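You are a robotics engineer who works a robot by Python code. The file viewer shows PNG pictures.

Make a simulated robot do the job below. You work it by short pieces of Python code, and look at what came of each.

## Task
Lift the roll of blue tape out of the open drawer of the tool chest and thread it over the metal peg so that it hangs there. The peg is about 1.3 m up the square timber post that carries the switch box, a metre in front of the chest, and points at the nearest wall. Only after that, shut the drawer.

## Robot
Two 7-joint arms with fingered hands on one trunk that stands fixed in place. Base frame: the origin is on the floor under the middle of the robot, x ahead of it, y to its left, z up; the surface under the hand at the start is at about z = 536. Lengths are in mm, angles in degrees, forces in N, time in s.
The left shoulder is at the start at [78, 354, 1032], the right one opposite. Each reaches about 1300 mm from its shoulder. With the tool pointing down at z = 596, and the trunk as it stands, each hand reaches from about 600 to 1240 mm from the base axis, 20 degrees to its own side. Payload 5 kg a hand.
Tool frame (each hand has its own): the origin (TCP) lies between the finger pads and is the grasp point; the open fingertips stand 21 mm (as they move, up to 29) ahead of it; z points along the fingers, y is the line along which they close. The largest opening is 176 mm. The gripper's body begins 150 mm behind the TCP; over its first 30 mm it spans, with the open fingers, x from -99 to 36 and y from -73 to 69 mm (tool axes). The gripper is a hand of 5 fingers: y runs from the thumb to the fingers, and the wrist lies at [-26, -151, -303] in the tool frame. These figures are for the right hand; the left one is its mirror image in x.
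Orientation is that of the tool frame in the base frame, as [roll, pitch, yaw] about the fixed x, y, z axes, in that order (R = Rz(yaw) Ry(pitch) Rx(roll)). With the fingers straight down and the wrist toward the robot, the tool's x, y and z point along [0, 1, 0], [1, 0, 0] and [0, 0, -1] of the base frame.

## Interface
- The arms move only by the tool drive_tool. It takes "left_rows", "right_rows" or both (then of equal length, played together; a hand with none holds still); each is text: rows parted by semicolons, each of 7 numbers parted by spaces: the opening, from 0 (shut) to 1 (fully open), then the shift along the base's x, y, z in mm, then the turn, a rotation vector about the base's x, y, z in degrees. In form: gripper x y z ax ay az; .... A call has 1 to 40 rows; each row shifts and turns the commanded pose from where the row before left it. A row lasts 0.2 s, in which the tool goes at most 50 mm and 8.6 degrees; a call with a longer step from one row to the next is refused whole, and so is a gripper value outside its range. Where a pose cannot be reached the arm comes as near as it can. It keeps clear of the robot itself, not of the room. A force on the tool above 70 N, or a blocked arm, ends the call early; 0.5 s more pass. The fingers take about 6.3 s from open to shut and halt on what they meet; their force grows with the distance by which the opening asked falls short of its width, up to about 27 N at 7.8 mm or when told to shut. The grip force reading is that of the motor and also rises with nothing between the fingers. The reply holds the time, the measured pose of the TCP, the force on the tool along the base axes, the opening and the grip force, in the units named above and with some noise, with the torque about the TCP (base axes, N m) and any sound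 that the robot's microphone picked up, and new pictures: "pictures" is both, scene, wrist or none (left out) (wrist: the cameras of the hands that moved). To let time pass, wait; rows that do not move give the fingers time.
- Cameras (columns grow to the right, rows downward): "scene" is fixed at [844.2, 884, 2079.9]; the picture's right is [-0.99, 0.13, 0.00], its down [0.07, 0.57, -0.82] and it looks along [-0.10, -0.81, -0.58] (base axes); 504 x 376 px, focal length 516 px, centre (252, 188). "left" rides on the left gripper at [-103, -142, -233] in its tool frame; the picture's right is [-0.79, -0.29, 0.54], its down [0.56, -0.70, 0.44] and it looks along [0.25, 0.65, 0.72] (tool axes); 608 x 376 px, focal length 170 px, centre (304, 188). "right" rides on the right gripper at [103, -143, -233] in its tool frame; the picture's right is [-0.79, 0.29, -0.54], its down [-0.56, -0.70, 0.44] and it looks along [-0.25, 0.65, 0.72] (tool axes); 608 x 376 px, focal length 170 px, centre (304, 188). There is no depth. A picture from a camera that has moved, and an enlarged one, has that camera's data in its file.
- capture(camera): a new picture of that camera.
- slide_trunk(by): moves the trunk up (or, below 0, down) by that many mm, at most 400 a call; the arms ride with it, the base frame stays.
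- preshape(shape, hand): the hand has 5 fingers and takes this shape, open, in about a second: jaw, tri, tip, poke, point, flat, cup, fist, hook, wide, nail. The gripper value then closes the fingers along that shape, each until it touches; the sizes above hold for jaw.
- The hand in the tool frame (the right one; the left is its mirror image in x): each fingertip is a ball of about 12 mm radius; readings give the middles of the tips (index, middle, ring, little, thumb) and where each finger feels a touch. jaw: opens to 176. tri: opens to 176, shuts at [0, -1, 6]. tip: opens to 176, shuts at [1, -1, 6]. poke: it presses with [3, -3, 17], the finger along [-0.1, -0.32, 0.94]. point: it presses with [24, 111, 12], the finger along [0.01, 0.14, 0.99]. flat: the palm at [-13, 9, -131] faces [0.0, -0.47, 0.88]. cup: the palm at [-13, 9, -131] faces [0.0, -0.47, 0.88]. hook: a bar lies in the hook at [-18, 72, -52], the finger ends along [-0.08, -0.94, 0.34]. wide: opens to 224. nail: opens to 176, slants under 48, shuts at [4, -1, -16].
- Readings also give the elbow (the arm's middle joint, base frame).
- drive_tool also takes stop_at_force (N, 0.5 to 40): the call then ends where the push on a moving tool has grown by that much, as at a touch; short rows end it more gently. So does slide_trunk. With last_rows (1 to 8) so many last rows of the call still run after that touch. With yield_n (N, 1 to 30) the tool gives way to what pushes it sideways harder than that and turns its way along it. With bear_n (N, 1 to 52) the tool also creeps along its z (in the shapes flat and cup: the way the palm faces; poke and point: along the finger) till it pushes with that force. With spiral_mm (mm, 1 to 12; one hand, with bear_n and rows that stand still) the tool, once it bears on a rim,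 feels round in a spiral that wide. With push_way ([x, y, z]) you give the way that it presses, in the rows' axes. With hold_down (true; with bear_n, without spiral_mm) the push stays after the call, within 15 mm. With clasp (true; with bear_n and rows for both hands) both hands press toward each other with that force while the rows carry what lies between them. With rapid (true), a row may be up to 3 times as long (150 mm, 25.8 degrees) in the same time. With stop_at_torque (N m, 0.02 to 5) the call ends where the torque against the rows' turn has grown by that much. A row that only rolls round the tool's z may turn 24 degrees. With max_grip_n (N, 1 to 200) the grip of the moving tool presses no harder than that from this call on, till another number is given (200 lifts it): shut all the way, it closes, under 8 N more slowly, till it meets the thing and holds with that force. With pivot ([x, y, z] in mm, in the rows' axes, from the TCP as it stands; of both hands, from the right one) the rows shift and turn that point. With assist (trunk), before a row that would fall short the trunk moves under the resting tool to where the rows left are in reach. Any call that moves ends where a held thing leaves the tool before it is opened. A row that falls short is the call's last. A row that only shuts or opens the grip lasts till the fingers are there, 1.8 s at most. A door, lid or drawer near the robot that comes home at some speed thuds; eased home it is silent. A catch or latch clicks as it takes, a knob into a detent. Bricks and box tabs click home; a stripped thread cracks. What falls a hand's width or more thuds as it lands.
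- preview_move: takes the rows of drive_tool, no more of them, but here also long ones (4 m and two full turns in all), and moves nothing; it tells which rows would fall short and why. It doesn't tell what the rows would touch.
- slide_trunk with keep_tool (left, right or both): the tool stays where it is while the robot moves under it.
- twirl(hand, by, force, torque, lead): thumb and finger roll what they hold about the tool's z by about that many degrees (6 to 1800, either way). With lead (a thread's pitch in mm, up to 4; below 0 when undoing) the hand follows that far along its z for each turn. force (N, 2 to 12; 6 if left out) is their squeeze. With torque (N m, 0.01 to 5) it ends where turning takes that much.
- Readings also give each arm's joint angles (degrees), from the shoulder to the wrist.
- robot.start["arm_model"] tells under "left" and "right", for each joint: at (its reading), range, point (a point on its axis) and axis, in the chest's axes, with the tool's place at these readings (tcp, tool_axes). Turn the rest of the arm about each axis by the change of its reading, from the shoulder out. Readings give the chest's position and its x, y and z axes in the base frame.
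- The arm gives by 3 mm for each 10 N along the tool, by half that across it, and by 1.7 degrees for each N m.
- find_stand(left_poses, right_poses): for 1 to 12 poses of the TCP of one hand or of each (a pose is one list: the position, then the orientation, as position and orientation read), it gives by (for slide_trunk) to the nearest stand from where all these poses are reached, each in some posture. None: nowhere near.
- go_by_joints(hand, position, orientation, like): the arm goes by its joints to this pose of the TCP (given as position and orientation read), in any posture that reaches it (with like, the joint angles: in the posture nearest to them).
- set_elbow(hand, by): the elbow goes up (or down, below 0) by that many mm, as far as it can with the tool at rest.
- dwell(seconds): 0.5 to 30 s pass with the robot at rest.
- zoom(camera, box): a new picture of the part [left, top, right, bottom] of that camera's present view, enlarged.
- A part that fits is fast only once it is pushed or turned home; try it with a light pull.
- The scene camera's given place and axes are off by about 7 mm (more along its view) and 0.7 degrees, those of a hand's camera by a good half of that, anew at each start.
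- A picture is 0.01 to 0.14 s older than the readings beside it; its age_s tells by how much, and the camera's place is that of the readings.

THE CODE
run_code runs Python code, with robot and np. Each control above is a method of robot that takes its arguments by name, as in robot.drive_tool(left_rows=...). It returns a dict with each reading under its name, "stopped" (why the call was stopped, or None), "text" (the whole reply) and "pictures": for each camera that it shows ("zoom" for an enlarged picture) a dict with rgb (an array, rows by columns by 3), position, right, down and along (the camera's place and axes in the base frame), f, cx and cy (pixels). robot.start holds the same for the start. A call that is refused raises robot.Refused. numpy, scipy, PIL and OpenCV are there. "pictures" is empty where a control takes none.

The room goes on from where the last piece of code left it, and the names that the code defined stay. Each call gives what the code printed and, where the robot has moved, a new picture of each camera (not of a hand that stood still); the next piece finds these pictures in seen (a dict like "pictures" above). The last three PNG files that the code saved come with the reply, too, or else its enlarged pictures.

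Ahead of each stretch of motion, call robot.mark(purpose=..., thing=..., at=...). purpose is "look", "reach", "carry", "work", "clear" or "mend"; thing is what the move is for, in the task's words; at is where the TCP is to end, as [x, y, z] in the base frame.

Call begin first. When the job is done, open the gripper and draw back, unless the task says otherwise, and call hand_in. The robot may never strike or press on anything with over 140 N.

Request:
begin()

```text
The code runs in /workdir/runs/start0.
time: 0.0
left_position: [460.2, 24.7, 1475.5]
left_orientation: [180.0, 0.1, 90.0]
left_contact_force: [-1.3, 0.4, -0.2]
left_torque: [0.01, 0.04, 0.0]
left_finger_gap: 175.5
left_grip_force: 0.0
left_shape: jaw
left_fingertips: [[-11.3, 100.2, 6.4], [18.7, 100.2, 7.3], [47.7, 101.3, 0.1], [75.1, 98.1, -32.2], [0.2, -100.9, 4.1]]
left_joint angles: [170.9, 10.9, -77.5, 68.7, 113.1, -115.8, 66.5]
left_elbow: [261.2, 411.8, 1495.5]
right_position: [604.3, -605.4, 1463.5]
right_orientation: [-180.0, 0.0, 90.2]
right_contact_force: [-0.6, -0.1, 0.7]
right_torque: [0.0, -0.01, 0.0]
right_finger_gap: 175.5
right_grip_force: 0.1
right_shape: jaw
right_fingertips: [[11.4, 100.2, 5.4], [-18.5, 100.4, 6.7], [-47.5, 101.2, -0.5], [-75.9, 98.7, -32.4], [-0.3, -101.1, 3.4]]
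right_joint angles: [168.2, 47.8, -90.3, 60.7, 96.6, -116.1, 14.3]
right_elbow: [233.1, -697.0, 1357.3]
trunk travel left (down, up): [-194.0, 607.0]
chest position: [73.8, 0.3, 1034.9]
chest axes: [[0.9695, 0.0004, -0.2453], [-0.0004, 1.0, 0.0], [0.2453, 0.0001, 0.9695]]
at 0 s; pictures: scene, right, left
```

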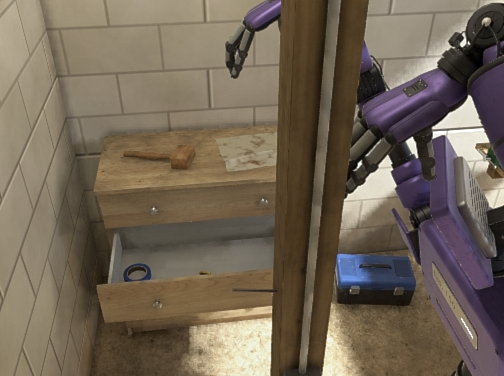

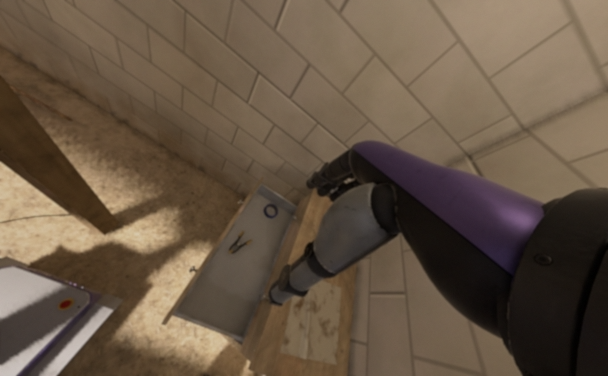

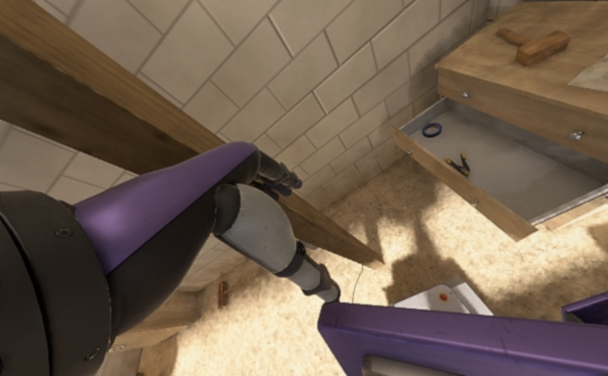

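```python
import json
from PIL import Image
print(robot.start.keys())
print(json.dumps(robot.start['arm_model'],default=lambda o: np.asarray(o).tolist()))
P0=robot.start['pictures']
for k,v in P0.items():
    print(k,{a:(np.round(b,4).tolist() if a!='rgb' else b.shape) for a,b in v.items()})
Z={}
def zoom(cam,box,name):
    r=robot.zoom(camera=cam,box=box)
    p=r['pictures']['zoom']; Z[name]=p
    Image.fromarray(p['rgb']).save(name+'.png')
    print(name,{a:(np.round(b,4).tolist() if a!='rgb' else b.shape) for a,b in p.items()})
    return p
zoom('scene',[90,215,290,335],'s_drawer')
zoom('scene',[215,250,315,325],'s_peg')
zoom('scene',[100,240,184,303],'s_tape')
```

```text
dict_keys(['stopped', 'text', 'time', 'left_position', 'left_orientation', 'left_contact_force', 'left_torque', 'left_finger_gap', 'left_grip_force', 'left_shape', 'left_fingertips', 'left_joint angles', 'left_elbow', 'right_position', 'right_orientation', 'right_contact_force', 'right_torque', 'right_finger_gap', 'right_grip_force', 'right_shape', 'right_fingertips', 'right_joint angles', 'right_elbow', 'trunk travel left (down, up)', 'chest position', 'chest axes', 'pictures', 'arm_model'])
{"left": {"at": [170.88, 10.89, -77.53, 68.7, 113.06, -115.76, 66.49], "range": [[-66.0, 170.0], [-23.0, 147.0], [-147.0, 147.0], [2.0, 144.0], [-164.0, 164.0], [-115.0, 115.0], [-172.0, 172.0]], "point": [[5.3, 268.4, -2.2], [5.4, 354.2, -2.2], [26.6, 382.5, 143.3], [69.2, 413.2, 490.7], [58.5, 310.9, 602.6], [20.0, 52.5, 775.6], [63.3, 52.4, 741.7]], "axis": [[0.0, -1.0, 0.0], [-0.9895, 0.0, 0.1443], [-0.1417, -0.1889, -0.9717], [0.9721, -0.2121, -0.1006], [0.1228, 0.8247, -0.5521], [-0.5648, -0.3993, -0.7222], [-0.7883, 0.0023, 0.6152]], "slides": [false, false, false, false, false, false, false], "tcp": [244.0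, 25.5, 522.4], "tool_axes": [[0.0015, 1.0, -0.0018], [0.9658, -0.0009, 0.2593], [0.2593, -0.0022, -0.9658]]}, "right": {"at": [168.25, 47.82, -90.33, 60.73, 96.65, -116.09, 14.34], "range": [[-66.0, 170.0], [-23.0, 147.0], [-147.0, 147.0], [2.0, 144.0], [-164.0, 164.0], [-115.0, 115.0], [-172.0, 172.0]], "point": [[5.3, -268.3, -2.2], [5.3, -354.1, -2.2], [24.4, -465.1, 96.6], [74.3, -699.3, 353.6], [103.7, -702.2, 502.7], [163.2, -632.2, 802.3], [206.5, -632.2, 768.4]], "axis": [[0.0, -1.0, 0.0], [0.9818, 0.0, -0.1897], [0.1273, -0.7411, 0.6592], [-0.981, 0.0039, 0.1939], [0.1898, 0.2234, 0.9561], [0.1529, -0.9686, 0.196], [0.7875, -0.0004, -0.6163]], "slides": [false, false, false, false, false, false, false], "tcp": [386.9, -606.1, 548.7], "tool_axes": [[-0.0003, 1.0, -0.001], [0.9661, 0.0006, 0.258], [0.258, -0.0009, -0.9661]]}}
scene {'position': [844.2, 884.0, 2079.9], 'right': [-0.9919, 0.1269, 0.0], 'down': [0.0733, 0.5731, -0.8162], 'along': [-0.1036, -0.8096, -0.5777], 'f': 516.5, 'cx': 252.0, 'cy': 188.0, 'age_s': 0.054, 'rgb': (376, 504, 3)}
right {'position': [462.1, -504.0, 1696.7], 'right': [0.2874, -0.7914, 0.5395], 'down': [-0.7033, -0.5567, -0.4421], 'along': [0.6503, -0.2523, -0.7165], 'f': 169.8, 'cx': 304.0, 'cy': 188.0, 'age_s': 0.055, 'rgb': (376, 608, 3)}
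left {'position': [317.5, -77.1, 1708.4], 'right': [-0.2879, -0.7918, -0.5386], 'down': [-0.702, 0.5571, -0.4437], 'along': [0.6514, 0.2503, -0.7162], 'f': 169.8, 'cx': 304.0, 'cy': 188.0, 'age_s': 0.033, 'rgb': (376, 608, 3)}
s_drawer {'position': [844.2, 884.0, 2079.9], 'right': [-0.9919, 0.1269, 0.0], 'down': [0.0733, 0.5731, -0.8162], 'along': [-0.1036, -0.8096, -0.5777], 'f': 1301.6, 'cx': 408.2, 'cy': -31.2, 'age_s': 0.054, 'rgb': (376, 504, 3)}
s_peg {'position': [844.2, 884.0, 2079.9], 'right': [-0.9919, 0.1269, 0.0], 'down': [0.0733, 0.5731, -0.8162], 'along': [-0.1036, -0.8096, -0.5777], 'f': 2589.5, 'cx': 186.8, 'cy': -310.8, 'age_s': 0.054, 'rgb': (376, 504, 3)}
s_tape {'position': [844.2, 884.0, 2079.9], 'right': [-0.9919, 0.1269, 0.0], 'down': [0.0733, 0.5731, -0.8162], 'along': [-0.1036, -0.8096, -0.5777], 'f': 3082.8, 'cx': 908.5, 'cy': -310.3, 'age_s': 0.054, 'rgb': (376, 504, 3)}
at 0 s; pictures: s_drawer.png, s_peg.png, s_tape.png
```

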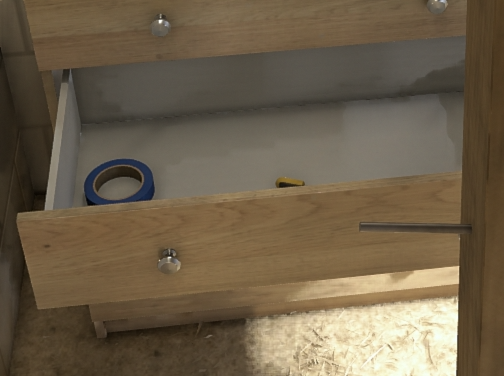

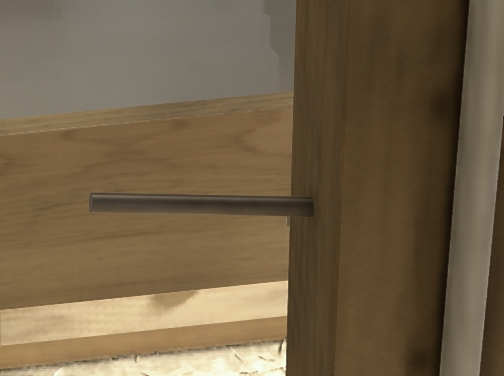

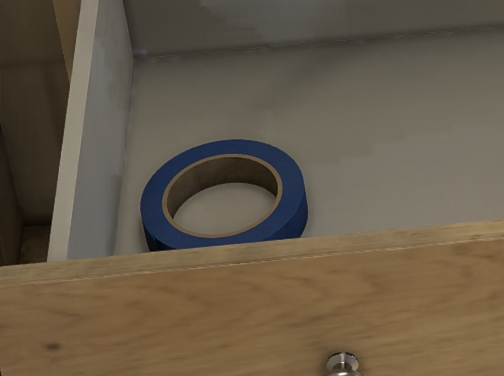

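```python
zoom('left',[385,80,515,180],'l_tape')
zoom('right',[215,175,325,255],'r_tape')
zoom('right',[150,170,380,376],'r_drawer')
```

```text
l_tape {'position': [317.5, -77.1, 1708.4], 'right': [-0.2879, -0.7918, -0.5386], 'down': [-0.702, 0.5571, -0.4437], 'along': [0.6514, 0.2503, -0.7162], 'f': 638.4, 'cx': -245.0, 'cy': 406.1, 'age_s': 0.033, 'rgb': (376, 608, 3)}
r_tape {'position': [462.1, -504.0, 1696.7], 'right': [0.2874, -0.7914, 0.5395], 'down': [-0.7033, -0.5567, -0.4421], 'along': [0.6503, -0.2523, -0.7165], 'f': 798.0, 'cx': 463.8, 'cy': 61.1, 'age_s': 0.055, 'rgb': (376, 608, 3)}
r_drawer {'position': [462.1, -504.0, 1696.7], 'right': [0.2874, -0.7914, 0.5395], 'down': [-0.7033, -0.5567, -0.4421], 'along': [0.6503, -0.2523, -0.7165], 'f': 309.9, 'cx': 375.2, 'cy': 32.9, 'age_s': 0.055, 'rgb': (376, 608, 3)}
at 0 s; pictures: l_tape.png, r_tape.png, r_drawer.png
```

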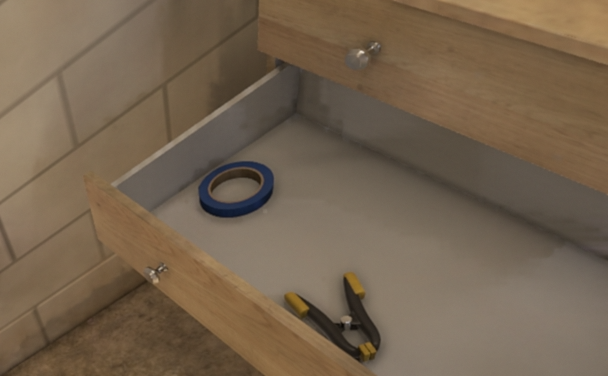

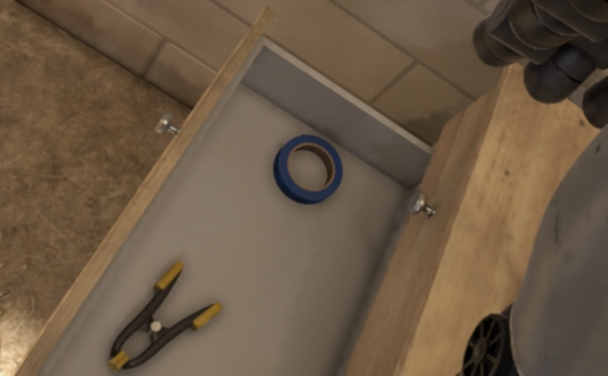

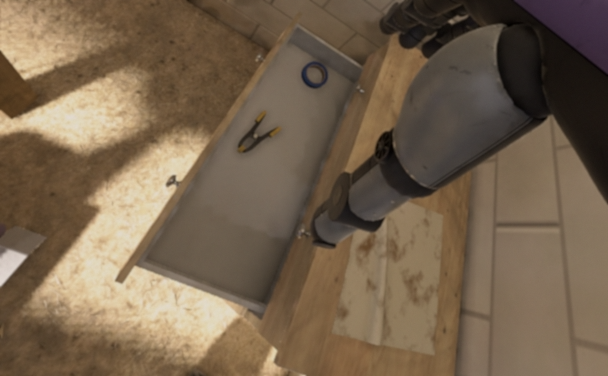

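```python
zoom('left',[380,0,608,250],'l_chest')
zoom('left',[0,0,400,280],'l_post')
zoom('right',[0,60,200,260],'r_post')
```

```text
l_chest {'position': [317.5, -77.1, 1708.4], 'right': [-0.2879, -0.7918, -0.5386], 'down': [-0.702, 0.5571, -0.4437], 'along': [0.6514, 0.2503, -0.7162], 'f': 255.4, 'cx': 150.8, 'cy': 282.8, 'age_s': 0.033, 'rgb': (376, 608, 3)}
l_post {'position': [317.5, -77.1, 1708.4], 'right': [-0.2879, -0.7918, -0.5386], 'down': [-0.702, 0.5571, -0.4437], 'along': [0.6514, 0.2503, -0.7162], 'f': 228.0, 'cx': 408.2, 'cy': 252.5, 'age_s': 0.033, 'rgb': (376, 608, 3)}
r_post {'position': [462.1, -504.0, 1696.7], 'right': [0.2874, -0.7914, 0.5395], 'down': [-0.7033, -0.5567, -0.4421], 'along': [0.6503, -0.2523, -0.7165], 'f': 319.2, 'cx': 571.5, 'cy': 240.6, 'age_s': 0.055, 'rgb': (376, 608, 3)}
at 0 s; pictures: l_chest.png, l_post.png, r_post.png
```

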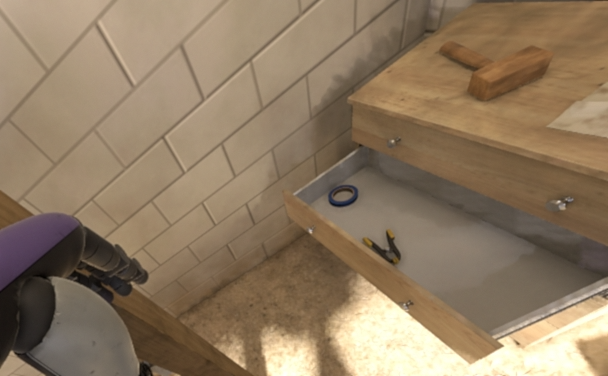

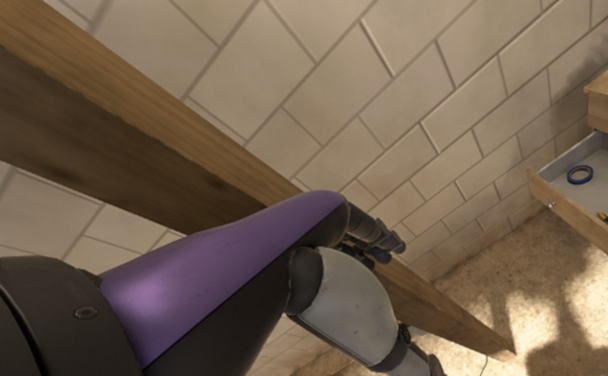

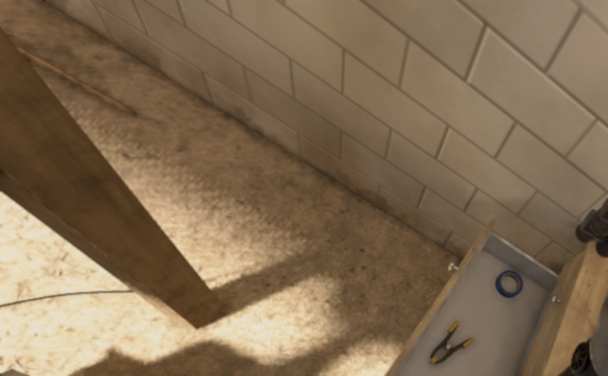

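```python
def ray(p,u,v):
    d=np.array(p['along'])+np.array(p['right'])*(u-p['cx'])/p['f']+np.array(p['down'])*(v-p['cy'])/p['f']
    return np.array(p['position'],float),d/np.linalg.norm(d)
def tri(*obs):
    A=np.zeros((3,3));b=np.zeros(3);R=[]
    for p,u,v in obs:
        o,d=ray(Z[p] if isinstance(p,str) else p,u,v);M=np.eye(3)-np.outer(d,d);A+=M;b+=M@o;R.append((o,M))
    x=np.linalg.solve(A,b)
    return np.round(x,1),[round(float(np.linalg.norm(M@(x-o))),1) for o,M in R]
def onz(p,u,v,z):
    o,d=ray(Z[p] if isinstance(p,str) else p,u,v);return np.round(o+d*(z-o[2])/d[2],1)
def proj(p,X):
    p=Z[p] if isinstance(p,str) else p
    d=np.array(X,float)-np.array(p['position']);w=d@np.array(p['along'])
    return np.stack([p['cx']+p['f']*(d@np.array(p['right']))/w,p['cy']+p['f']*(d@np.array(p['down']))/w],-1)
print('tape top',tri(('s_tape',222,196),('l_tape',236,185),('r_tape',309,167)))
print('front far top corner',tri(('s_drawer',18,215),('l_tape',86,175),('r_tape',268,8)))
print('knob far',tri(('s_drawer',169,264),('l_tape',151,275),('r_tape',164,125)))
print('upper knob far',tri(('s_drawer',161,28),('l_tape',357,59),('r_tape',417,203)))
print('drawer inner back corner',tri(('s_drawer',82,124),('l_tape',297,111)))
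print('near front top',tri(('l_chest',502,346),('r_drawer',118,280)))
print('near knob',tri(('l_chest',404,307),('r_drawer',171,181)))
print('upper near knob',tri(('l_chest',556,206),('r_drawer',301,233),('s_drawer',437,5)))
zoom('right',[0,60,70,120],'r_peg')
zoom('scene',[260,0,504,376],'s_right')
zoom('scene',[80,110,290,240],'s_top')
```

```text
tape top (array([1126.5, -728.2,  539.6]), [2.9, 7.6, 5.6])
front far top corner (array([1241.8, -526.1,  682.3]), [1.6, 6.4, 5.1])
knob far (array([1034.7, -498.5,  580.8]), [3.2, 8.4, 6.4])
upper knob far (array([1035.8, -841.3,  769.8]), [4.4, 8.1, 5.8])
drawer inner back corner (array([1200.2, -896.4,  532.2]), [5.8, 5.8])
near front top (array([ 367.2, -528.8,  701. ]), [3.1, 3.1])
near knob (array([ 575.1, -499.8,  578.6]), [4.4, 4.4])
upper near knob (array([ 574.7, -848.2,  766.3]), [9.0, 8.4, 1.4])
r_peg {'position': [462.1, -504.0, 1696.7], 'right': [0.2874, -0.7914, 0.5395], 'down': [-0.7033, -0.5567, -0.4421], 'along': [0.6503, -0.2523, -0.7165], 'f': 1064.1, 'cx': 1905.1, 'cy': 802.1, 'age_s': 0.055, 'rgb': (376, 608, 3)}
s_right {'position': [844.2, 884.0, 2079.9], 'right': [-0.9919, 0.1269, 0.0], 'down': [0.0733, 0.5731, -0.8162], 'along': [-0.1036, -0.8096, -0.5777], 'f': 516.5, 'cx': 252.0, 'cy': 188.0, 'age_s': 0.054, 'rgb': (376, 504, 3)}
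s_top {'position': [844.2, 884.0, 2079.9], 'right': [-0.9919, 0.1269, 0.0], 'down': [0.0733, 0.5731, -0.8162], 'along': [-0.1036, -0.8096, -0.5777], 'f': 1239.7, 'cx': 412.8, 'cy': 219.2, 'age_s': 0.054, 'rgb': (376, 504, 3)}
at 0 s; pictures: r_peg.png, s_right.png, s_top.png
```

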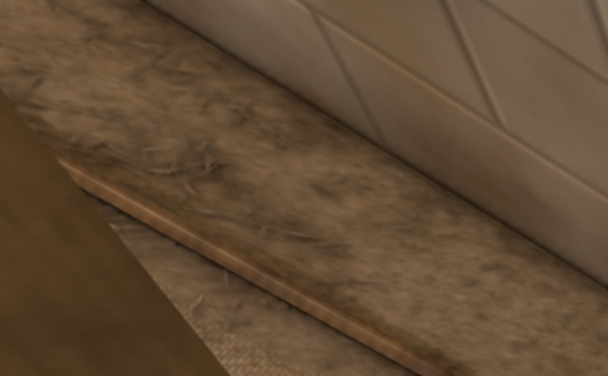

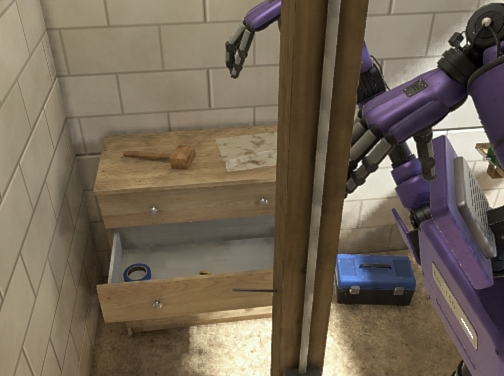

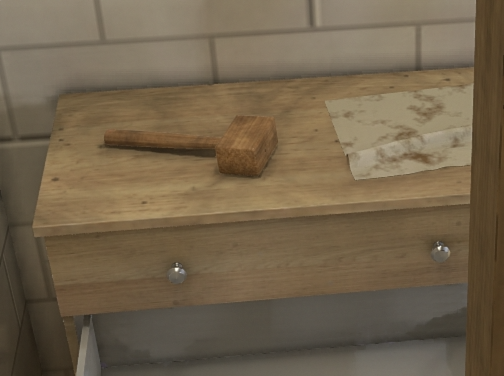

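```python
for z in (1250,1300,1350):
    print(z,onz('s_peg',90,203,z),onz('s_peg',313,207,z))
print('post base r',onz('r_post',198,328,0),onz('r_post',224,313,0))
print('post base l',onz('l_post',517,354,0),onz('l_post',503,362,0))
zoom('left',[340,230,400,280],'l_postbase')
zoom('right',[70,195,130,245],'r_postbase')
zoom('left',[170,80,330,220],'l_postmid')
```

```text
1250 [ 785.9   97.9 1250. ] [ 690.4  112.4 1250. ]
1300 [ 789.4  145.2 1300. ] [ 699.7  158.9 1300. ]
1350 [ 792.9  192.6 1350. ] [ 709.   205.4 1350. ]
post base r [602.4  98.2   0. ] [677.1  79.6   0. ]
post base l [611.5  98.7   0. ] [605.7 202.3   0. ]
l_postbase {'position': [317.5, -77.1, 1708.4], 'right': [-0.2879, -0.7918, -0.5386], 'down': [-0.702, 0.5571, -0.4437], 'along': [0.6514, 0.2503, -0.7162], 'f': 1276.9, 'cx': -192.3, 'cy': -315.8, 'age_s': 0.033, 'rgb': (376, 608, 3)}
r_postbase {'position': [462.1, -504.0, 1696.7], 'right': [0.2874, -0.7914, 0.5395], 'down': [-0.7033, -0.5567, -0.4421], 'along': [0.6503, -0.2523, -0.7165], 'f': 1276.9, 'cx': 1838.1, 'cy': -52.6, 'age_s': 0.055, 'rgb': (376, 608, 3)}
l_postmid {'position': [317.5, -77.1, 1708.4], 'right': [-0.2879, -0.7918, -0.5386], 'down': [-0.702, 0.5571, -0.4437], 'along': [0.6514, 0.2503, -0.7162], 'f': 456.0, 'cx': 449.0, 'cy': 290.1, 'age_s': 0.033, 'rgb': (376, 608, 3)}
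at 0 s; pictures: l_postbase.png, r_postbase.png, l_postmid.png
```

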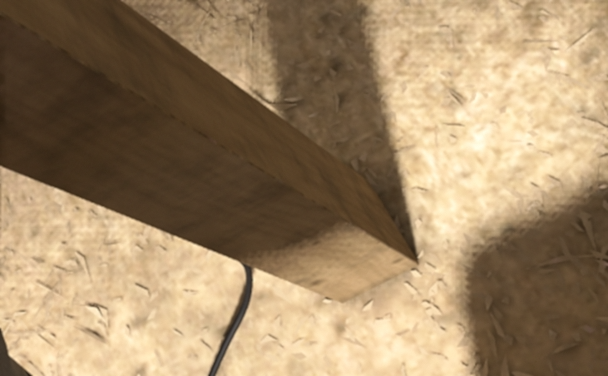

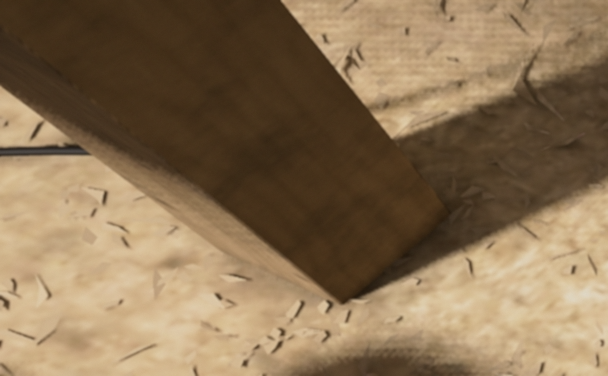

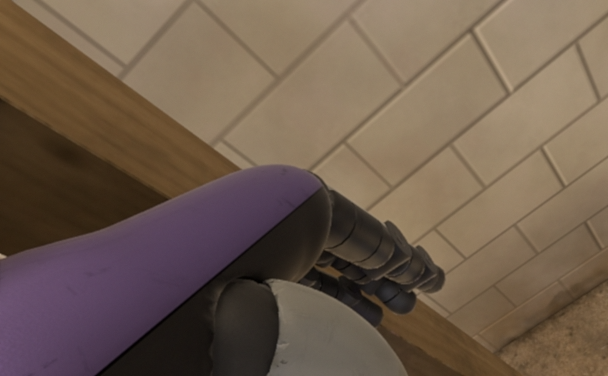

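```python
from scipy.spatial.transform import Rotation as Ro
from scipy.optimize import least_squares
AM=robot.start['arm_model']
S=robot.start
def chest(S): return np.array(S['chest position']),np.array(S['chest axes']).T
def fk(hand,q,S_=None,C=None):
    m=AM[hand];R=np.eye(3);t=np.zeros(3);pts=[]
    for i in range(7):
        p=np.array(m['point'][i]);a=np.array(m['axis'][i]);a=a/np.linalg.norm(a)
        pts.append(R@p+t)
        Ri=Ro.from_rotvec(a*np.radians(q[i]-m['at'][i])).as_matrix()
        t=R@(p-Ri@p)+t;R=R@Ri
    T=R@np.array(m['tcp'])+t;Rt=R@np.array(m['tool_axes']).T
    cp,cR=C if C is not None else chest(S_ or S)
    return cR@T+cp,cR@Rt,np.array([cR@p+cp for p in pts])
T,Rt,pts=fk('right',S['right_joint angles']);print(T,Rt.round(3),pts.round(0))
T,Rt,pts=fk('left',S['left_joint angles']);print(T,Rt.round(3),pts.round(0))
for e in (2,5,10,15,20,25,30,40,60):
    q=list(S['right_joint angles']);q[3]=e;p=fk('right',q)[2];print(e,np.linalg.norm(p[5]-p[1]).round(1))
def eul(R): return Ro.from_matrix(R).as_euler('xyz',degrees=True).round(2).tolist()
def rot(ax,d): return Ro.from_rotvec(np.array(ax,float)/np.linalg.norm(ax)*np.radians(d)).as_matrix()
R0=np.array([[0,1,0],[1,0,0],[0,0,-1.]]).T
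def Rgrasp(psi,beta,alpha=0): return rot([0,0,1],psi)@R0@rot([0,1,0],beta)@rot([1,0,0],-alpha)
for psi in (-60,-75,-90):
  for beta in (0,5,10,15,20,25):
    R=Rgrasp(psi,beta);w=np.array([1126,-728,533])+R@np.array([-26,-151,-303])
    r=robot.find_stand(right_poses=[[1126,-728,533]+eul(R)])
    print(psi,beta,R[:,2].round(2),np.linalg.norm(w-[78,-354,1032]).round(),r['text'].replace('\n',' | '))
```

```text
[ 584.10389691 -605.69931701 1471.78226652] [[-0.001  1.     0.013]
 [ 1.     0.001 -0.001]
 [-0.001  0.013 -1.   ]] [[  79. -268. 1031.]
 [  79. -354. 1031.]
 [ 121. -465. 1123.]
 [ 233. -699. 1359.]
 [ 298. -702. 1497.]
 [ 430. -632. 1773.]
 [ 463. -632. 1729.]]
[ 437.90345535   26.10128726 1481.64948   ] [[ 0.001  1.     0.014]
 [ 1.    -0.001 -0.002]
 [-0.002  0.014 -1.   ]] [[  78.  269. 1031.]
 [  78.  355. 1031.]
 [ 135.  383. 1167.]
 [ 261.  414. 1494.]
 [ 278.  311. 1605.]
 [ 283.   53. 1782.]
 [ 317.   53. 1739.]]
2 961.2
5 962.3
10 962.8
15 961.4
20 958.3
25 953.2
30 946.4
40 927.4
60 868.4
-60 0 [ 0.  0. -1.] 1003.0 by: None
-60 5 [ 0.08  0.04 -1.  ] 986.0 by: None
-60 10 [ 0.15  0.09 -0.98] 970.0 by: None
-60 15 [ 0.22  0.13 -0.97] 955.0 by: -100.0
-60 20 [ 0.3   0.17 -0.94] 942.0 by: -100.0
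-60 25 [ 0.37  0.21 -0.91] 930.0 by: -100.0
-75 0 [ 0.  0. -1.] 1030.0 by: None
-75 5 [ 0.08  0.02 -1.  ] 1008.0 by: None
-75 10 [ 0.17  0.04 -0.98] 987.0 by: None
-75 15 [ 0.25  0.07 -0.97] 968.0 by: None
-75 20 [ 0.33  0.09 -0.94] 950.0 by: -100.0
-75 25 [ 0.41  0.11 -0.91] 933.0 by: -100.0
-90 0 [ 0.  0. -1.] 1064.0 by: None
-90 5 [ 0.09  0.   -1.  ] 1040.0 by: None
-90 10 [ 0.17  0.   -0.98] 1016.0 by: None
-90 15 [ 0.26  0.   -0.97] 994.0 by: None
-90 20 [ 0.34  0.   -0.94] 973.0 by: None
-90 25 [ 0.42  0.   -0.91] 953.0 by: -100.0
at 0 s; pictures: scene
```

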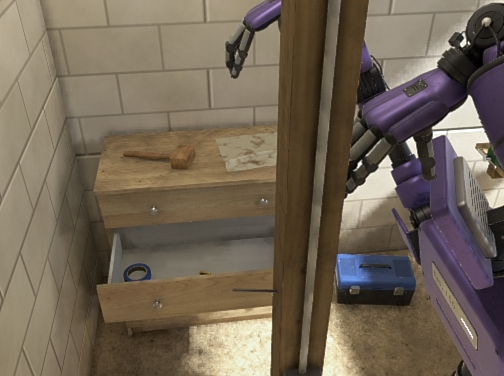

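```python
WR=np.array([-26,-151,-303.])
def pose_for_wrist(w,d):
    # hand axis along d
    d=d/np.linalg.norm(d);x=np.cross([0,0,1.],d)
    x=x/np.linalg.norm(x);u=np.cross(d,x)
    y=0.6*d+0.8*u;z=0.8*d-0.6*u
    R=np.c_[np.cross(y,z),y,z]
    return (w-R@WR).round(1).tolist()+eul(R)
sh=np.array([78,-354,1032.])
for el in (-60,-40,-15,0,15,40,60):
    d=np.array([np.cos(np.radians(el))*np.cos(0.2),-np.cos(np.radians(el))*np.sin(0.2),np.sin(np.radians(el))])
    out=[];last='x'
    for L in range(880,1200,6):
        b=robot.find_stand(right_poses=[pose_for_wrist(sh+d*L,d)])['by']
        if b!=last: out.append((L,b));last=b
        if b is None: break
    print(el,out)
zoom('scene',[200,0,310,84],'s_rhand')
Rr=Ro.from_euler('xyz',S['right_orientation'],degrees=True).as_matrix()
print(proj('s_rhand',np.array(S['right_position'])+np.array(S['right_fingertips'])@Rr.T).round(1))
zoom('scene',[335,100,475,205],'s_lhand')
Rl=Ro.from_euler('xyz',S['left_orientation'],degrees=True).as_matrix()
print(proj('s_lhand',np.array(S['left_position'])+np.array(S['left_fingertips'])@Rl.T).round(1))
```

```text
-60 [(880, -100.0), (1018, None)]
-40 [(880, -100.0), (1000, None)]
-15 [(880, -100.0), (964, None)]
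0 [(880, -100.0), (940, None)]
15 [(880, 0.0), (916, None)]
40 [(880, 300.0), (892, 400.0), (916, 500.0), (976, 600.0), (1114, None)]
60 [(880, 200.0), (928, 300.0), (994, 400.0), (1060, 500.0), (1126, 600.0)]
s_rhand {'position': [844.2, 884.0, 2079.9], 'right': [-0.9919, 0.1269, 0.0], 'down': [0.0733, 0.5731, -0.8162], 'along': [-0.1036, -0.8096, -0.5777], 'f': 2312.1, 'cx': 238.6, 'cy': 841.5, 'age_s': 0.054, 'rgb': (376, 504, 3)}
[[166.6 326.7]
 [161.8 311.5]
 [156.1 285.7]
 [154.6 226.6]
 [454.2 302.3]]
s_lhand {'position': [844.2, 884.0, 2079.9], 'right': [-0.9919, 0.1269, 0.0], 'down': [0.0733, 0.5731, -0.8162], 'along': [-0.1036, -0.8096, -0.5777], 'f': 1849.7, 'cx': -295.9, 'cy': 315.1, 'age_s': 0.054, 'rgb': (376, 504, 3)}
[[ -4.9 279. ]
 [  8.2 309.4]
 [ 21.  328.7]
 [ 46.3 309.1]
 [331.1 262.4]]
at 0 s; pictures: scene, s_rhand.png, s_lhand.png
```

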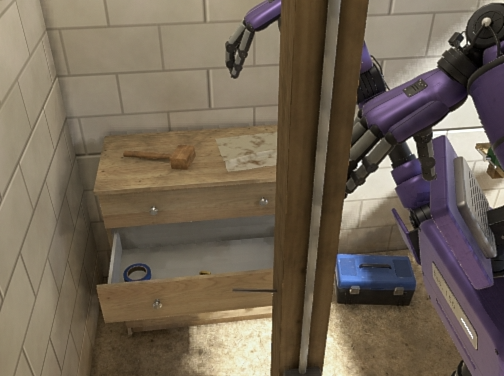

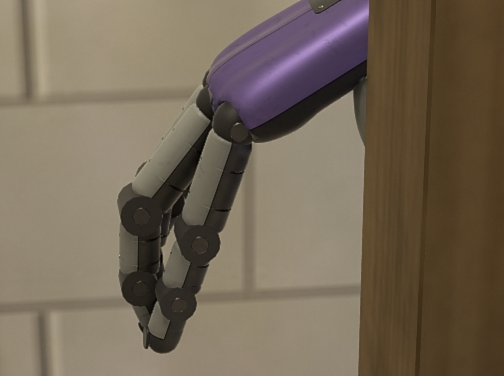

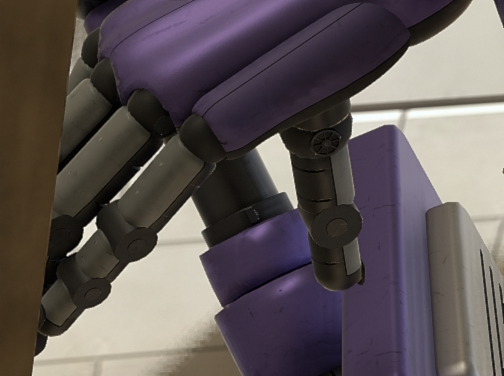

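```python
def zoom_at(cam,X,name,k=6,P=None):
    p=(P or P0)[cam];u,v=proj(p,X);H,W=p['rgb'].shape[:2];w=W/k/2;h=H/k/2
    u=min(max(u,w),W-w);v=min(max(v,h),H-h)
    r=robot.zoom(camera=cam,box=[int(round(u-w)),int(round(v-h)),int(round(u+w)),int(round(v+h))])
    p=r['pictures']['zoom'];Z[name]=p;Image.fromarray(p['rgb']).resize((W*2,H*2),Image.BICUBIC).save(name+'.png');return p
zoom_at('left',[1126,-720,600],'l6')
zoom_at('right',[1126,-700,620],'r6')
zoom_at('scene',[1140,-700,620],'s6',k=3)
```

```text
at 0 s; pictures: l6.png, r6.png, s6.png
```

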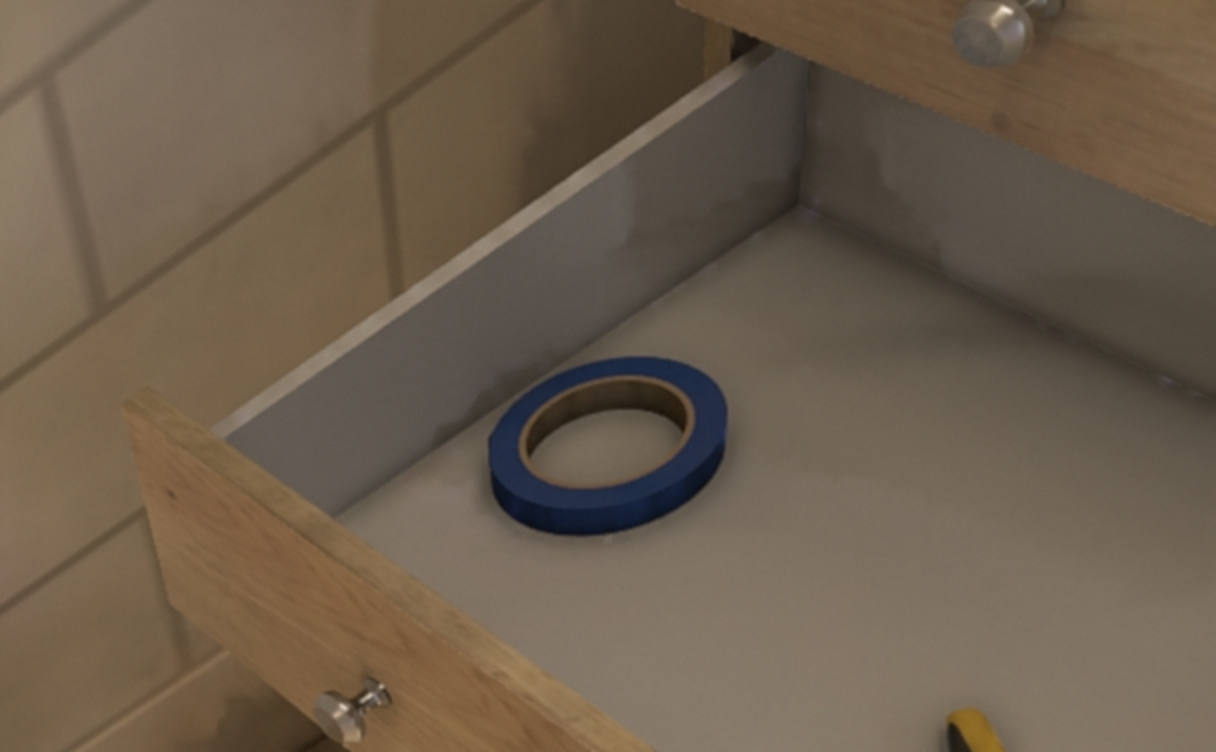

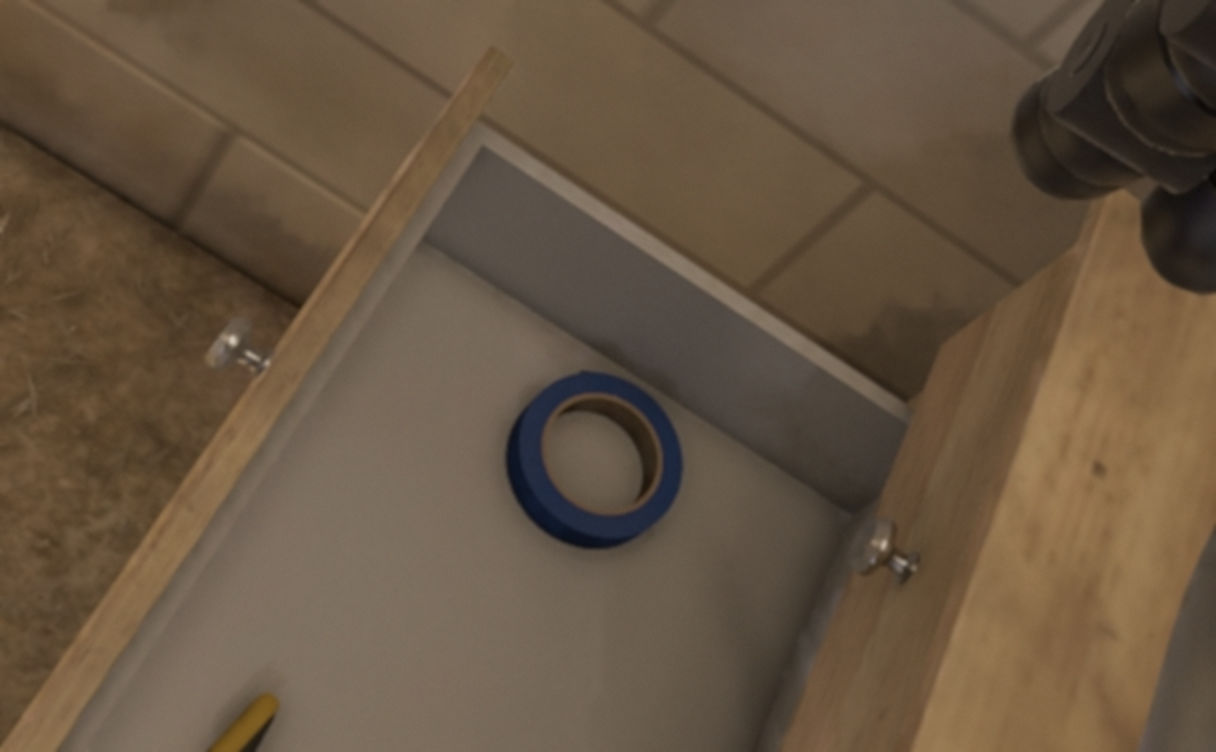

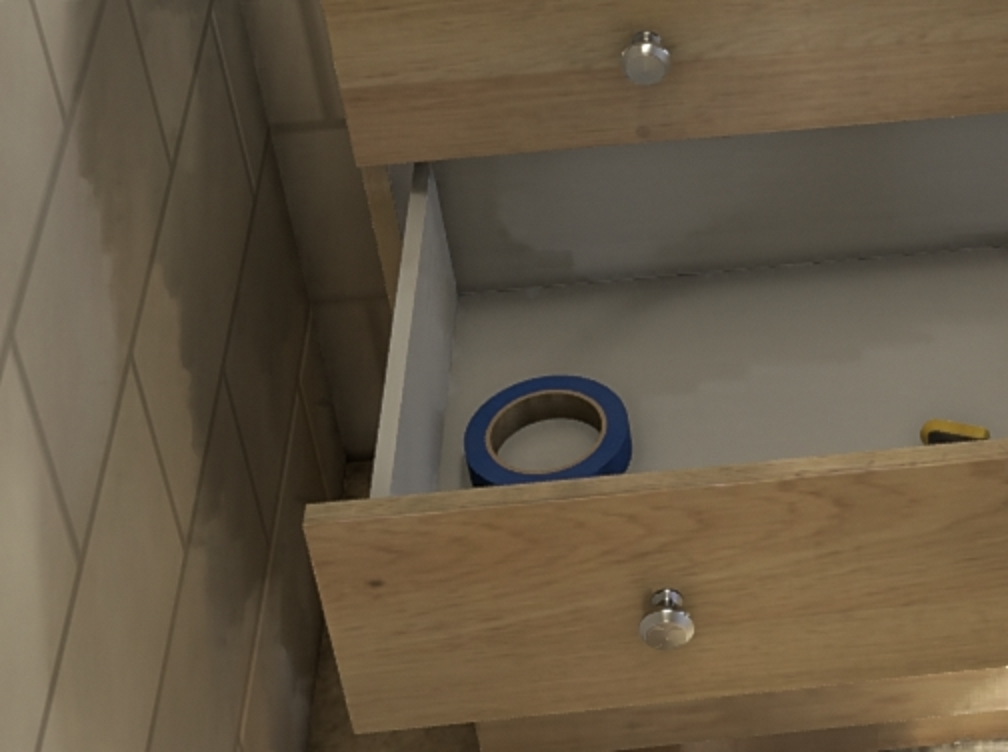

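```python
zoom_at('left',[480,-680,660],'l7',k=3)
zoom_at('right',[480,-680,660],'r7',k=4)
zoom_at('scene',[650,190,1350],'s7',k=1.7)
```

```text
at 0 s; pictures: l7.png, r7.png, s7.png
```

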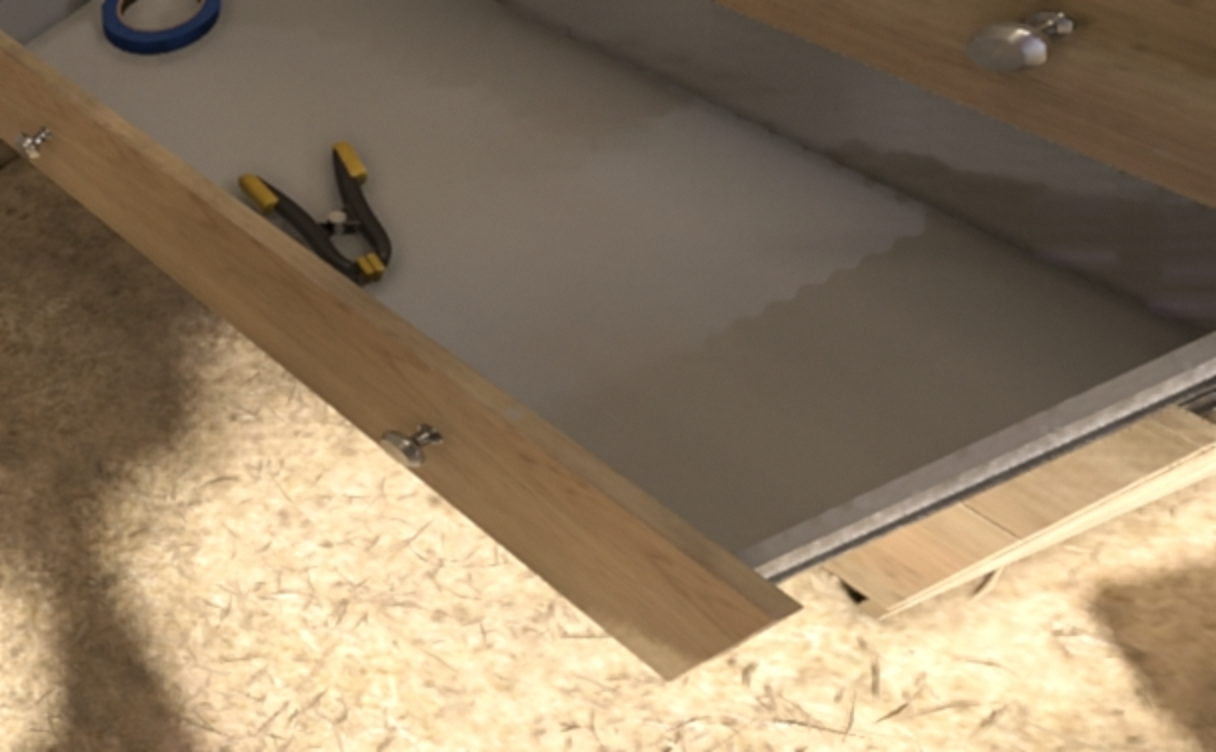

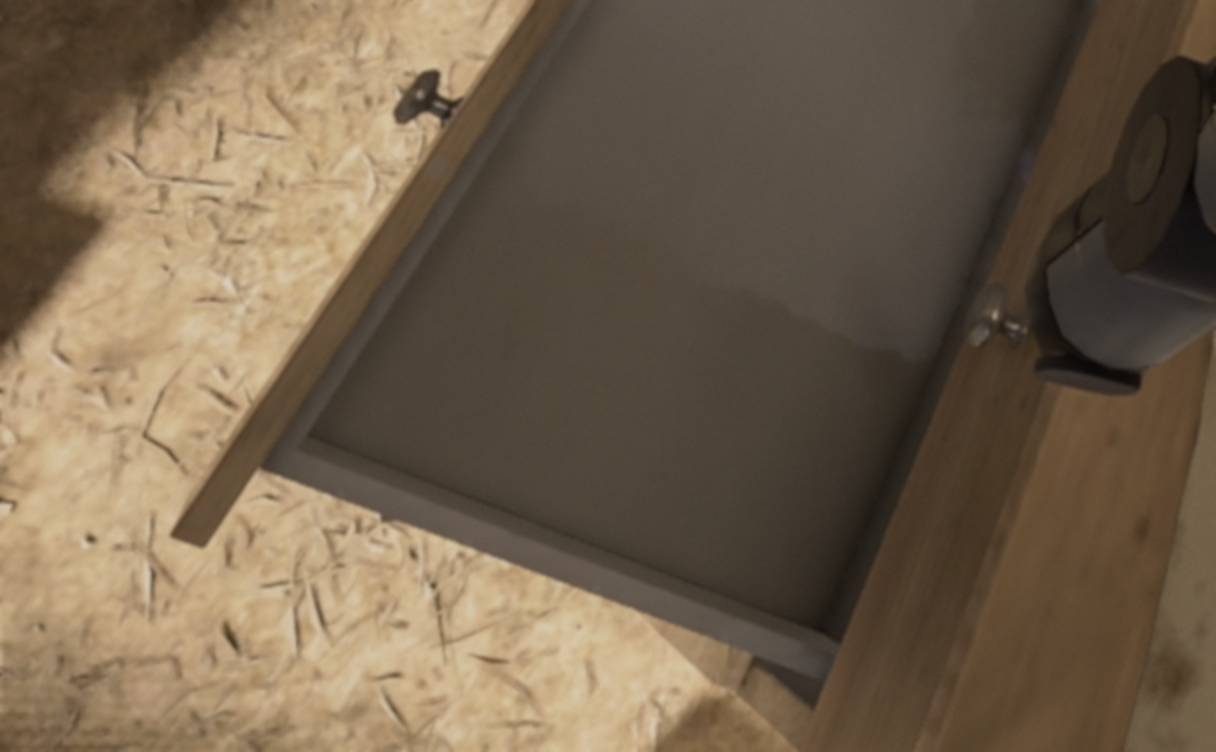

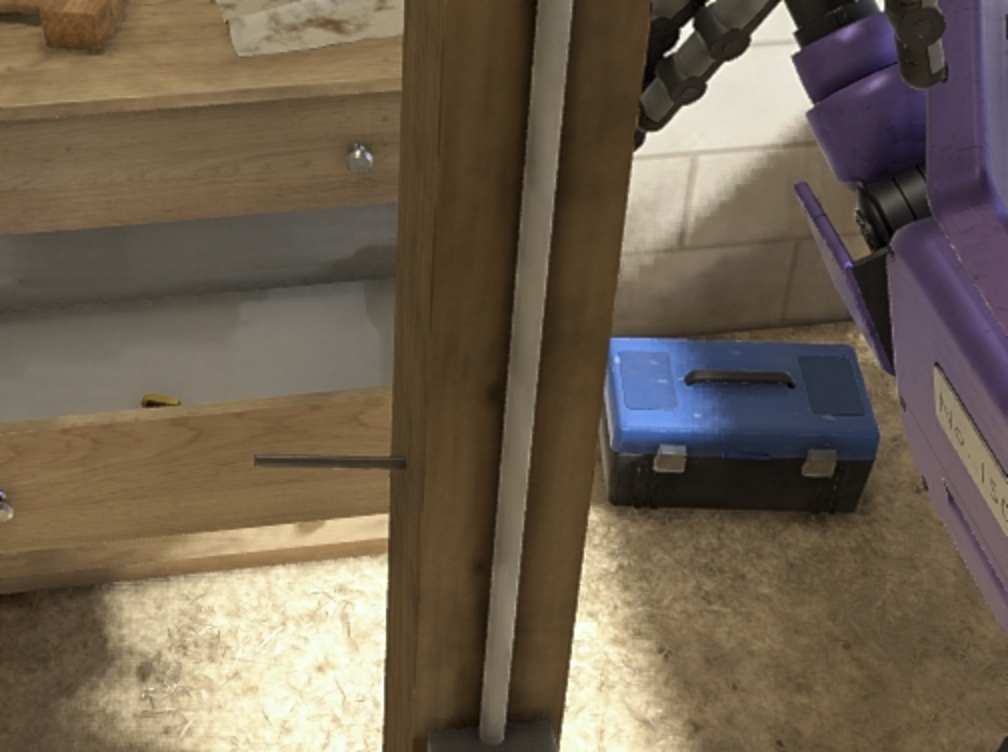

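```python
init=dict(yaw=0,xF=1242,xN=367,yF=-526,tF=18,zT=685,zB=490,xI=1200,yBack=-896,yIn=-556,zFl=520,zS=650,yU=-875,zU=690,kx1=1035,kx2=575,kd=27,kz1=580,kz2=768,tx=1126,ty=-728,tz=540,px=650,py=143,pw=90,pyaw=0)
names=list(init)
def corr(p,c):
    q=dict(p);R=Ro.from_rotvec(np.radians(c[3:])).as_matrix()
    q['position']=np.array(p['position'])+c[:3]
    for k in('right','down','along'):q[k]=R@np.array(p[k])
    return q
def model(x,verbose=False):
    g=dict(zip(names,x[18:]));C={'s':x[:6],'l':x[6:12],'r':x[12:18]}
    Rz=rot([0,0,1],g['yaw']);c0=np.array([800,-700,0.])
    ch=lambda a,b,c:c0+Rz@(np.array([a,b,c])-c0)
    Rp=rot([0,0,1],g['pyaw']);po=lambda sx,sy,z:np.array([g['px'],g['py'],z])+Rp@np.array([sx,sy,0])*g['pw']/2
    res=[]
    def cam(n):return corr(Z[n],C[n[0]])
    def sc(n):return 2. if n[1] in '67' else 1.
    def pt(X,*obs,s=1.2):
        for n,u,v in obs:
            e=(proj(cam(n),X)-np.array([u,v])/sc(n))/s;res.extend(e)
            if verbose and np.abs(e).max()>1.5:print(n,u,v,e.round(1))
    def ln(X,Y,*obs,s=1.2):
        for n,u,v in obs:
            a,b=proj(cam(n),X),proj(cam(n),Y);d=(b-a)/np.linalg.norm(b-a);w=np.array([u,v])/sc(n)-a
            e=(d[0]*w[1]-d[1]*w[0])/s;res.append(e)
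            if verbose and abs(e)>1.5:print('ln',n,u,v,round(e,1))
    G=type('G',(),g)
    pt(ch(G.xF,G.yF,G.zT),('l6',122,404),('r6',492,46),('s6',303,524))
    pt(ch(G.xF,G.yF-G.tF,G.zT),('l6',147,387),('r6',514,61),('s6',305,505))
    pt(ch(G.xF,G.yF,G.zB),('l6',169,602),('s6',354,734))
    pt(ch(G.xN,G.yF,G.zT),('r7',171,536))
    pt(ch(G.xN,G.yF-G.tF,G.zT),('l7',802,606),('r7',203,547))
    pt(ch(G.xN,G.yF,G.zB),('l7',669,681))
    pt(ch(G.xI,G.yBack,G.zFl),('l6',800,205),('s6',457,295),s=2)
    pt(ch(G.xF,G.yU,G.zU),('l6',677,4),('s6',357,167),('r6',941,345))
    pt(ch(G.kx1,G.yF+G.kd,G.kz1),('l6',339,717),('r6',228,344),('s6',667,629))
    pt(ch(G.kx1,G.yU+G.kd,G.kz2),('l6',992,32),('r6',871,547),('s6',647,63))
    pt(ch(G.kx2,G.yF+G.kd,G.kz1),('l7',403,448),('r7',417,97))
    pt(ch(G.kx2,G.yU+G.kd,G.kz2),('l7',1006,46),('r7',986,316),('s7',360,159))
    pt([G.tx,G.ty,G.tz],('l6',608,432),('r6',601,454),('s6',546,432))
    pt(ch(G.xI,G.yIn,G.zS),('r6',483,146));pt(ch(G.xI,G.yIn,G.zFl),('r6',424,240),s=2)
    ln(ch(G.xI,-560,G.zFl),ch(G.xI,-890,G.zFl),('l6',337,517),('r6',850,512))
    ln(ch(G.xI,-560,G.zS),ch(G.xI,-890,G.zS),('l6',222,438),('l6',775,52),('r6',905,422),('s6',389,495),('s6',429,170))
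    ln(po(1,-1,0),po(1,-1,1600),('s7',404,10),('s7',385,740),('s_peg',296,5),('s_peg',287,370),('l_post',50,0),('l_post',300,188),('l_postbase',125,0),('r_postbase',281,0),('r_post',0,29),('r_peg',0,90),('r_peg',228,375),('l_postmid',14,0),('l_postmid',240,168),s=2)
    ln(po(-1,1,0),po(-1,1,1600),('s7',650,10),('s7',564,720),('l_post',0,160),('l_post',183,234),('r_postbase',0,85),('r_postbase',90,153),('l_postbase',0,165),s=2)
    ln(po(-1,-1,0),po(-1,-1,1600),('l_post',0,48),('l_post',265,205),('l_postmid',0,97),('l_postmid',167,198),s=2)
    ln(po(1,1,0),po(1,1,1600),('s_peg',344,150),s=5)
    pt(po(-1,-1,0),('l_postbase',417,265),('r_postbase',342,303),s=2);pt(po(-1,1,0),('l_postbase',343,302),s=2);pt(po(1,-1,0),('r_postbase',447,211),s=2)
    pt(np.array(S['right_position'])+Rr@S['right_fingertips'][0],('s_rhand',163,337),s=4)
    pt(np.array(S['left_position'])+Rl@S['left_fingertips'][4],('s_lhand',336,268),s=4)
    res.extend(x[:6]/[7,7,7,.6,.6,.6]);res.extend(x[6:12]/[4,4,4,.35,.35,.35]);res.extend(x[12:18]/[4,4,4,.35,.35,.35])
    return np.array(res)
sol=least_squares(model,np.r_[np.zeros(18),[init[n] for n in names]],loss='soft_l1')
x=sol.x;model(x,True);sd=np.sqrt(np.diag(np.linalg.inv(sol.jac.T@sol.jac)))
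print(x[:18].reshape(3,6).round(2));G=dict(zip(names,x[18:]))
print({n:(round(v,1),round(s,1)) for n,v,s in zip(names,x[18:].tolist(),sd[18:].tolist())})
CC={'s':x[:6],'l':x[6:12],'r':x[12:18]}
cz=lambda n:corr(Z[n],CC[n[0]])
def onax(p,u,v,ax,val):
    o,d=ray(p,u,v);return (o+d*(val-o[ax])/d[ax]).round(1)
print('peg',onax(cz('s_peg'),90,203,1,G['py']),onax(cz('s_peg'),313,207,1,G['py']))
print('wall',onax(cz('r6'),0,62,2,0),onax(cz('r_peg'),150,5,2,0))
print('chest top corner',onax(cz('s_top'),33,229,1,G['yU']+5))
# tape size
import cv2
for n in ('l6','r6'):
    im=Z[n]['rgb'].astype(int);m=((im[...,2]-im[...,0])>4).astype(np.uint8)
    c=proj(cz(n),[G['tx'],G['ty'],G['tz']]);cs,_=cv2.findContours(m,cv2.RETR_EXTERNAL,cv2.CHAIN_APPROX_NONE)
    cs=[k for k in cs if cv2.pointPolygonTest(k,tuple(map(float,c)),False)>0][0][:,0,:]+0.5
    dirs=np.c_[np.cos(np.linspace(0,6.283,48)),np.sin(np.linspace(0,6.283,48))];sup=(cs@dirs.T).max(0)+0.3
    a=np.linspace(0,6.283,180)
    def f(v):
        ring=np.c_[v[0]+v[2]*np.cos(a),v[1]+v[2]*np.sin(a),np.full(180,G['tz'])]
        return (proj(cz(n),np.r_[ring,ring-[0,0,v[3]]])@dirs.T).max(0)-sup
    s_=least_squares(f,[G['tx'],G['ty'],56,25]);print(n,s_.x.round(1),np.abs(s_.fun).max().round(1))
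```

```text
r6 424 240 [-2.2 -1. ]
ln l_post 50 0 2.0
r_postbase 342 303 [-1.5  0.2]
r_postbase 447 211 [1.5 0.2]
[[ 1.86 -4.78 -2.4  -0.23 -0.12 -0.21]
 [-2.19 -2.63  3.42  0.06  0.01 -0.35]
 [ 1.55  1.59  0.86  0.06 -0.13  0.2 ]]
{'yaw': (0.1, 0.2), 'xF': (1240.4, 4.0), 'xN': (364.5, 2.8), 'yF': (-523.1, 3.5), 'tF': (15.9, 0.9), 'zT': (689.8, 4.5), 'zB': (499.1, 5.5), 'xI': (1198.3, 4.2), 'yBack': (-909.1, 5.3), 'yIn': (-554.7, 4.0), 'zFl': (529.9, 6.2), 'zS': (658.8, 5.6), 'yU': (-864.7, 4.3), 'zU': (693.0, 4.9), 'kx1': (1029.8, 3.4), 'kx2': (574.1, 2.7), 'kd': (25.6, 1.0), 'kz1': (595.0, 5.0), 'kz2': (782.2, 4.5), 'tx': (1120.7, 4.1), 'ty': (-727.3, 4.7), 'tz': (554.1, 5.8), 'px': (650.4, 2.5), 'py': (150.7, 3.8), 'pw': (99.8, 0.8), 'pyaw': (-0.3, 0.6)}
peg [ 791.1  150.7 1314.3] [ 700.3  150.7 1299.4]
wall [1400.5 -231.3    0. ] [1399.2 1464.5   -0. ]
chest top corner [1254.4 -859.7  886.2]
l6 [1121.9 -727.3   56.1   23.9] 0.9
r6 [1122.  -727.4   55.7   23. ] 0.6
at 0 s; pictures: none, as the robot has not moved
```

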